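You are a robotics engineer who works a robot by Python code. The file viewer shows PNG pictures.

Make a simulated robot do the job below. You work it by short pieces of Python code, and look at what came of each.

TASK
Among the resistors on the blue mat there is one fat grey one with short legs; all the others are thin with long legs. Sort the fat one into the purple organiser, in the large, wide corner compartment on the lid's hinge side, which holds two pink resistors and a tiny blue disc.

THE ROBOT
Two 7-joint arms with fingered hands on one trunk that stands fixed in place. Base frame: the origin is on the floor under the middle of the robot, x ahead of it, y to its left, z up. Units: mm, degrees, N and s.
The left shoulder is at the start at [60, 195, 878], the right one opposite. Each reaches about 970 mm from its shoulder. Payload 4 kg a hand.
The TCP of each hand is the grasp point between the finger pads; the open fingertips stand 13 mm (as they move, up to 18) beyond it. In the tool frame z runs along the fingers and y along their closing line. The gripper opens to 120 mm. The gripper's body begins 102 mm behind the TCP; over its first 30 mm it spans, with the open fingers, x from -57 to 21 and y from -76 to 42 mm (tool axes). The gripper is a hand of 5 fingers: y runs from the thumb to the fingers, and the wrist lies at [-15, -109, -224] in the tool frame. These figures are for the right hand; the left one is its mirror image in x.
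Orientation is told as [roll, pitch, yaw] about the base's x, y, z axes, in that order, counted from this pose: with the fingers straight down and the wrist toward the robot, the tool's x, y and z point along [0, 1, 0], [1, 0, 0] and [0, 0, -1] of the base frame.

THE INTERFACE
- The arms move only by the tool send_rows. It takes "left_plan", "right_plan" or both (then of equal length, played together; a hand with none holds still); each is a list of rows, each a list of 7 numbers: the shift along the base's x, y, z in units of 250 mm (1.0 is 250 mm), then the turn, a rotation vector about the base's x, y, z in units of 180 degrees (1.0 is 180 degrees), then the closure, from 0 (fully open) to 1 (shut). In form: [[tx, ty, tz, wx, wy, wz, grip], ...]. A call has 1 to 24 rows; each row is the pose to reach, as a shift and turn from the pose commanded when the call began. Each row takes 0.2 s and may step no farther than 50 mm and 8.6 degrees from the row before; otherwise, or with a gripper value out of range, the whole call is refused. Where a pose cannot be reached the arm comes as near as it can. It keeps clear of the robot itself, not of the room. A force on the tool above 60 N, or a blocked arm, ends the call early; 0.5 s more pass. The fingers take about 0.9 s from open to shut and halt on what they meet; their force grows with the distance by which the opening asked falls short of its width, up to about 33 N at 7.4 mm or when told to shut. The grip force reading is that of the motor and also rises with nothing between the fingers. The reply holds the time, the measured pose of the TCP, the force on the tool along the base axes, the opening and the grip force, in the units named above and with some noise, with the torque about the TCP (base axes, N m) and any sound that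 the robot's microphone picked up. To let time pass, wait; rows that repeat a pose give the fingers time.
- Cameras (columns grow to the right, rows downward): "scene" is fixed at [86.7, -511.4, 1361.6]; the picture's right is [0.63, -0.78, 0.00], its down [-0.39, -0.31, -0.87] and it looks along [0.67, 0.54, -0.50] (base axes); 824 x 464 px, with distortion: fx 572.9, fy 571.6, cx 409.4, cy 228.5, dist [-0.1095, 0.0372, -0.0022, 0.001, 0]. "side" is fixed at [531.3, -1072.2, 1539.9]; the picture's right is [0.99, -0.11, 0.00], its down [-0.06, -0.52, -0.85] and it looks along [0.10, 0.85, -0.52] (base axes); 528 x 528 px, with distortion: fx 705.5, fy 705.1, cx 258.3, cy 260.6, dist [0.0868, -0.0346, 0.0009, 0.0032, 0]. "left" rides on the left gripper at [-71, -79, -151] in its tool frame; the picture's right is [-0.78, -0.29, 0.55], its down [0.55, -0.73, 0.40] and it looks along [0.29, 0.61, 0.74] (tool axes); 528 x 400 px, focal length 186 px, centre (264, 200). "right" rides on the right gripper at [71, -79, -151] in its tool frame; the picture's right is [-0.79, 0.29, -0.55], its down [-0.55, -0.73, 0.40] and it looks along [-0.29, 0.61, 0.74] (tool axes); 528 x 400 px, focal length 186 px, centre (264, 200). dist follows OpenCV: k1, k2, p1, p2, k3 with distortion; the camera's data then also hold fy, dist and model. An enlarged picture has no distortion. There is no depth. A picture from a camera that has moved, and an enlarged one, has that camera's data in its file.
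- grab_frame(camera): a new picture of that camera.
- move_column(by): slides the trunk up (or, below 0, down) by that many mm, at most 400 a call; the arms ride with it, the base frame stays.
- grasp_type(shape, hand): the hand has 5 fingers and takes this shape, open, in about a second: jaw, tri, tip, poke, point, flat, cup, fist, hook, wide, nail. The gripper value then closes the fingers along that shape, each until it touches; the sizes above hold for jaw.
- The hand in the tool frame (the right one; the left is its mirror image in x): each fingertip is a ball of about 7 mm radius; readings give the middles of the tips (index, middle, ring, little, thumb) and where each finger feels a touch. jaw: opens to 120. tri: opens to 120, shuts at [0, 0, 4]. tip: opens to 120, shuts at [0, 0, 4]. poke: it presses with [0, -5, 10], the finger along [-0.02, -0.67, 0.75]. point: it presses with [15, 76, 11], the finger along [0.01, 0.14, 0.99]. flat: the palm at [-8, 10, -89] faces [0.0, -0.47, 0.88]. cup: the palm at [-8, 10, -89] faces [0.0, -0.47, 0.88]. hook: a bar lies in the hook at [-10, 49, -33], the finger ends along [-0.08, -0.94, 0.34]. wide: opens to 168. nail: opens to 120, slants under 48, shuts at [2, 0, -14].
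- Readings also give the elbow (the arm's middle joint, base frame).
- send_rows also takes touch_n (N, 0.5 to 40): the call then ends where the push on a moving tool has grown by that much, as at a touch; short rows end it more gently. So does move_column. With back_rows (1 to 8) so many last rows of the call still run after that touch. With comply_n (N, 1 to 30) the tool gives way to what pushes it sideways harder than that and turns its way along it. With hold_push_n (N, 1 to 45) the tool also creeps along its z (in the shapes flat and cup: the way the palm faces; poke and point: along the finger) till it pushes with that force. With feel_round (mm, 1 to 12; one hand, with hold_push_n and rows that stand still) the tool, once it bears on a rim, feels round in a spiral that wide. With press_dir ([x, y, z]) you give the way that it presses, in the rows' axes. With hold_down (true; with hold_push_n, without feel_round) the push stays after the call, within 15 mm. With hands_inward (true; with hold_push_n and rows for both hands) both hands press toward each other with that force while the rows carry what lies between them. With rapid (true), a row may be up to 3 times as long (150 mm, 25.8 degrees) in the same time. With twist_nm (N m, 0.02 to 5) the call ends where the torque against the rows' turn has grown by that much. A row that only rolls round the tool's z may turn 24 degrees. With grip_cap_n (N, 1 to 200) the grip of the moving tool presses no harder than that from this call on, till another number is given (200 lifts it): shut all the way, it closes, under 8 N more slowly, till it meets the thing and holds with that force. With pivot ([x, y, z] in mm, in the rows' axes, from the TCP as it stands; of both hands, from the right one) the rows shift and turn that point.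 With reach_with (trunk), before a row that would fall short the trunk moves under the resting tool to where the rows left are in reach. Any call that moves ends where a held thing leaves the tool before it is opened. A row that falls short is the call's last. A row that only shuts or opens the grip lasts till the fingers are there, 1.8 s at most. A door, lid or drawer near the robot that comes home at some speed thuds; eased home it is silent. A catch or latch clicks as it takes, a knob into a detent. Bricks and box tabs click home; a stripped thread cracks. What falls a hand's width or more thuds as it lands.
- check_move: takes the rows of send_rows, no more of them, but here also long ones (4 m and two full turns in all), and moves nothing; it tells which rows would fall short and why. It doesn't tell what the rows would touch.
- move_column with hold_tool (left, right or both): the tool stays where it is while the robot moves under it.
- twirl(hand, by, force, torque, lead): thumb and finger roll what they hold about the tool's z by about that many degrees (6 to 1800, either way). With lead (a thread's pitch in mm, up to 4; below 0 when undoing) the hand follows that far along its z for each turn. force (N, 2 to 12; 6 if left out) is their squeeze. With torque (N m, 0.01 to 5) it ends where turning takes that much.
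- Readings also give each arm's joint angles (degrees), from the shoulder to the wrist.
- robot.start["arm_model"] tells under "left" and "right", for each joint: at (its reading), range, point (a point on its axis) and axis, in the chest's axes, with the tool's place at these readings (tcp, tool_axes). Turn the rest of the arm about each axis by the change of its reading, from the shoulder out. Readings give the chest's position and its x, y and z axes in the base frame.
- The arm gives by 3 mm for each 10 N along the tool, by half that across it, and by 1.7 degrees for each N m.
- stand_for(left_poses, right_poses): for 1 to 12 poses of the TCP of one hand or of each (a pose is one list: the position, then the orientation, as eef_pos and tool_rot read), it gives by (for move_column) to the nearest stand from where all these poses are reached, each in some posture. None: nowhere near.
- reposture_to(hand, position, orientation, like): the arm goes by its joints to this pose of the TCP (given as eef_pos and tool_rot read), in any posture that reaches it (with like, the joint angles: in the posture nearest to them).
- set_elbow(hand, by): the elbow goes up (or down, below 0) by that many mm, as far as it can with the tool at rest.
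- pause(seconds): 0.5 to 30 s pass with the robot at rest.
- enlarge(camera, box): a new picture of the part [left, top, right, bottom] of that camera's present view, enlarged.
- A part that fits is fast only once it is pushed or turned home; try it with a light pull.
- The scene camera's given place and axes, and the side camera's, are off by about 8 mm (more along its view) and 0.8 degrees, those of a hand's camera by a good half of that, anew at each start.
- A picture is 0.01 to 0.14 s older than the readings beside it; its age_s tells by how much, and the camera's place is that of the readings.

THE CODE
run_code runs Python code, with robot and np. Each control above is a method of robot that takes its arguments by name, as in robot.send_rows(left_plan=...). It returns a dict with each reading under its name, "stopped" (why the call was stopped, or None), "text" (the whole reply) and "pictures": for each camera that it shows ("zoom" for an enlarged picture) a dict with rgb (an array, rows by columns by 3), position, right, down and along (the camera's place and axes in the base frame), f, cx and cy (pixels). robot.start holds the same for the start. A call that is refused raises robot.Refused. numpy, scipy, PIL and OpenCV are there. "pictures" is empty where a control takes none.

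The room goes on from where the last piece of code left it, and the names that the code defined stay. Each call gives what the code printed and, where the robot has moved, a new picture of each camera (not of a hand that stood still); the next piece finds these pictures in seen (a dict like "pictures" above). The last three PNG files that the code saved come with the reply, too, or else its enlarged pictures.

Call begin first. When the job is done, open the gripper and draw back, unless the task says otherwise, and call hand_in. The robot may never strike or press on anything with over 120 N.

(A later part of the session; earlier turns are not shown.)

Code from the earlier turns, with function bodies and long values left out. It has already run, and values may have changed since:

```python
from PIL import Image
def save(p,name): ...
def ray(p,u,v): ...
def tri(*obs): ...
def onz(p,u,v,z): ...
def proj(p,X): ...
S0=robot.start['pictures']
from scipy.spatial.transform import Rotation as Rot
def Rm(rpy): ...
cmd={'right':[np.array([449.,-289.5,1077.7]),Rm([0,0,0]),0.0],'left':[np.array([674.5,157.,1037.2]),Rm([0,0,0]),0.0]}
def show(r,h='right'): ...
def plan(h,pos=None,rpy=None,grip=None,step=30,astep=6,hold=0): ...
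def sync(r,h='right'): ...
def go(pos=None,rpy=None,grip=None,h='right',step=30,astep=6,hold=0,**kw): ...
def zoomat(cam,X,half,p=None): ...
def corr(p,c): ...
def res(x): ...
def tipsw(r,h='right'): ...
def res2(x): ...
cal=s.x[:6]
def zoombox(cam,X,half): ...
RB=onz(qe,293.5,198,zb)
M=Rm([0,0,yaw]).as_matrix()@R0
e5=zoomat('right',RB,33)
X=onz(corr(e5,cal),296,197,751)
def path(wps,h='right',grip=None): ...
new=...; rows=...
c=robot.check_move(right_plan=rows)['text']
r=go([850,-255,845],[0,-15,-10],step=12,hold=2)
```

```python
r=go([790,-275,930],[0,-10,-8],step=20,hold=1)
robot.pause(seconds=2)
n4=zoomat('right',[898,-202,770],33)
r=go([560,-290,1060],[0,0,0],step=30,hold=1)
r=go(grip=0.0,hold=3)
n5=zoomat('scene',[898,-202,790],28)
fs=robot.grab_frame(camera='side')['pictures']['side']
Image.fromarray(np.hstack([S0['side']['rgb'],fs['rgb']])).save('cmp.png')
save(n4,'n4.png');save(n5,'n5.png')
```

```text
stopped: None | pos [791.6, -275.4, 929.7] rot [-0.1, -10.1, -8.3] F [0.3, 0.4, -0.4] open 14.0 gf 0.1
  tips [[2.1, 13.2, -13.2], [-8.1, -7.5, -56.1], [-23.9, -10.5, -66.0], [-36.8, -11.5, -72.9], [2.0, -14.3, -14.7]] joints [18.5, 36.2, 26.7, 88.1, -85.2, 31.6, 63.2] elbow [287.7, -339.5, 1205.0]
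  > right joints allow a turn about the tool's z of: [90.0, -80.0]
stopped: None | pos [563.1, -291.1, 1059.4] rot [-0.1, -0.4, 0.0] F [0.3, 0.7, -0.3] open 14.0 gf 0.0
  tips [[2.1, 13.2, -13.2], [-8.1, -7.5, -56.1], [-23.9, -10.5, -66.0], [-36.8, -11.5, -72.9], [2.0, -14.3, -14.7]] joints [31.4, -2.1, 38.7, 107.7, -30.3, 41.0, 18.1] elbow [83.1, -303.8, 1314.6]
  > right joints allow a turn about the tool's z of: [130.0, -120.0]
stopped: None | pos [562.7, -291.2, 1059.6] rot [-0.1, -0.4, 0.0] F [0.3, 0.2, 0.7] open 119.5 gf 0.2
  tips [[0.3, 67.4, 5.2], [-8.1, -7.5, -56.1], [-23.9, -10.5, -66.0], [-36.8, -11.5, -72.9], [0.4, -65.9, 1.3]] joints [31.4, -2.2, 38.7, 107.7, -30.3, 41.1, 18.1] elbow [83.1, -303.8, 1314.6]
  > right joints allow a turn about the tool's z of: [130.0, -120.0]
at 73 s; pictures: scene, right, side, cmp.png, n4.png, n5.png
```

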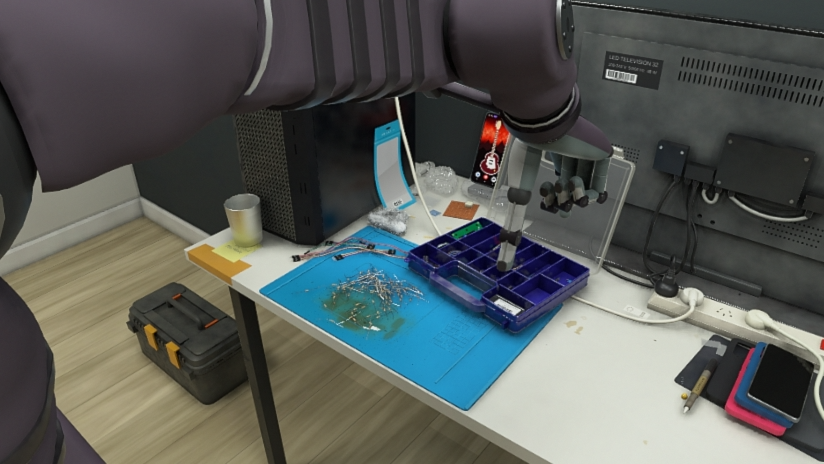

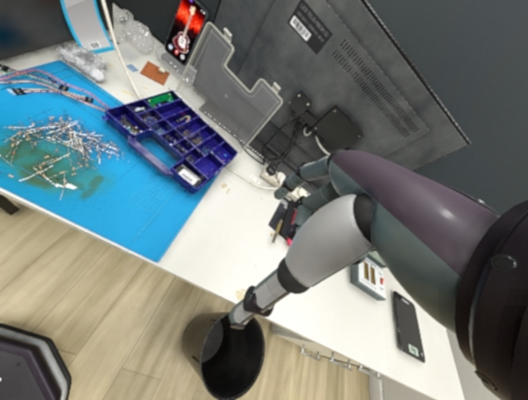

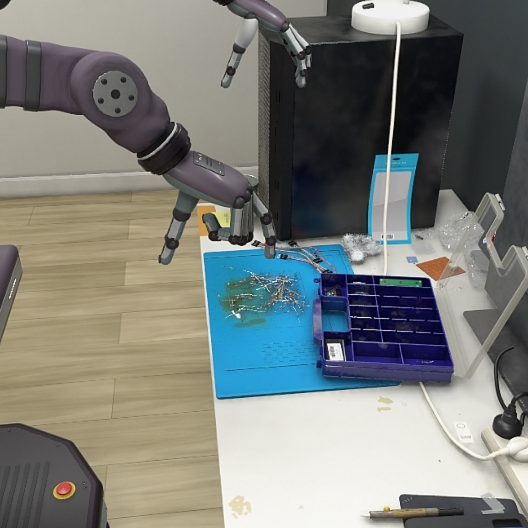

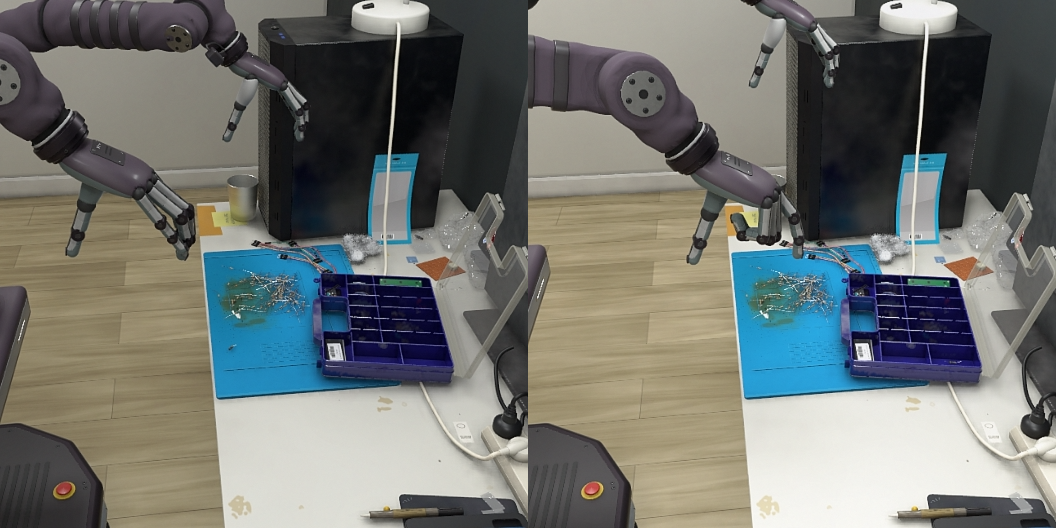

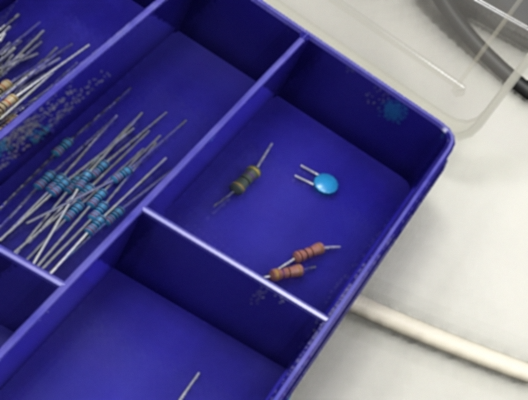

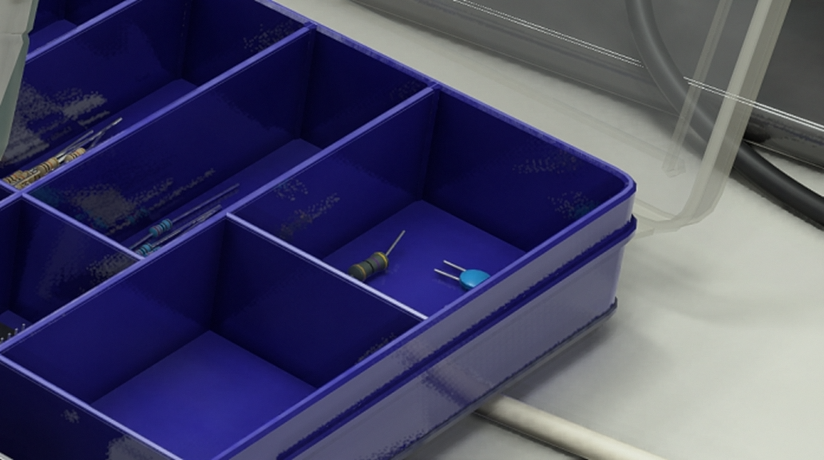

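Request:
hand_in()

```text
Handed in.
```

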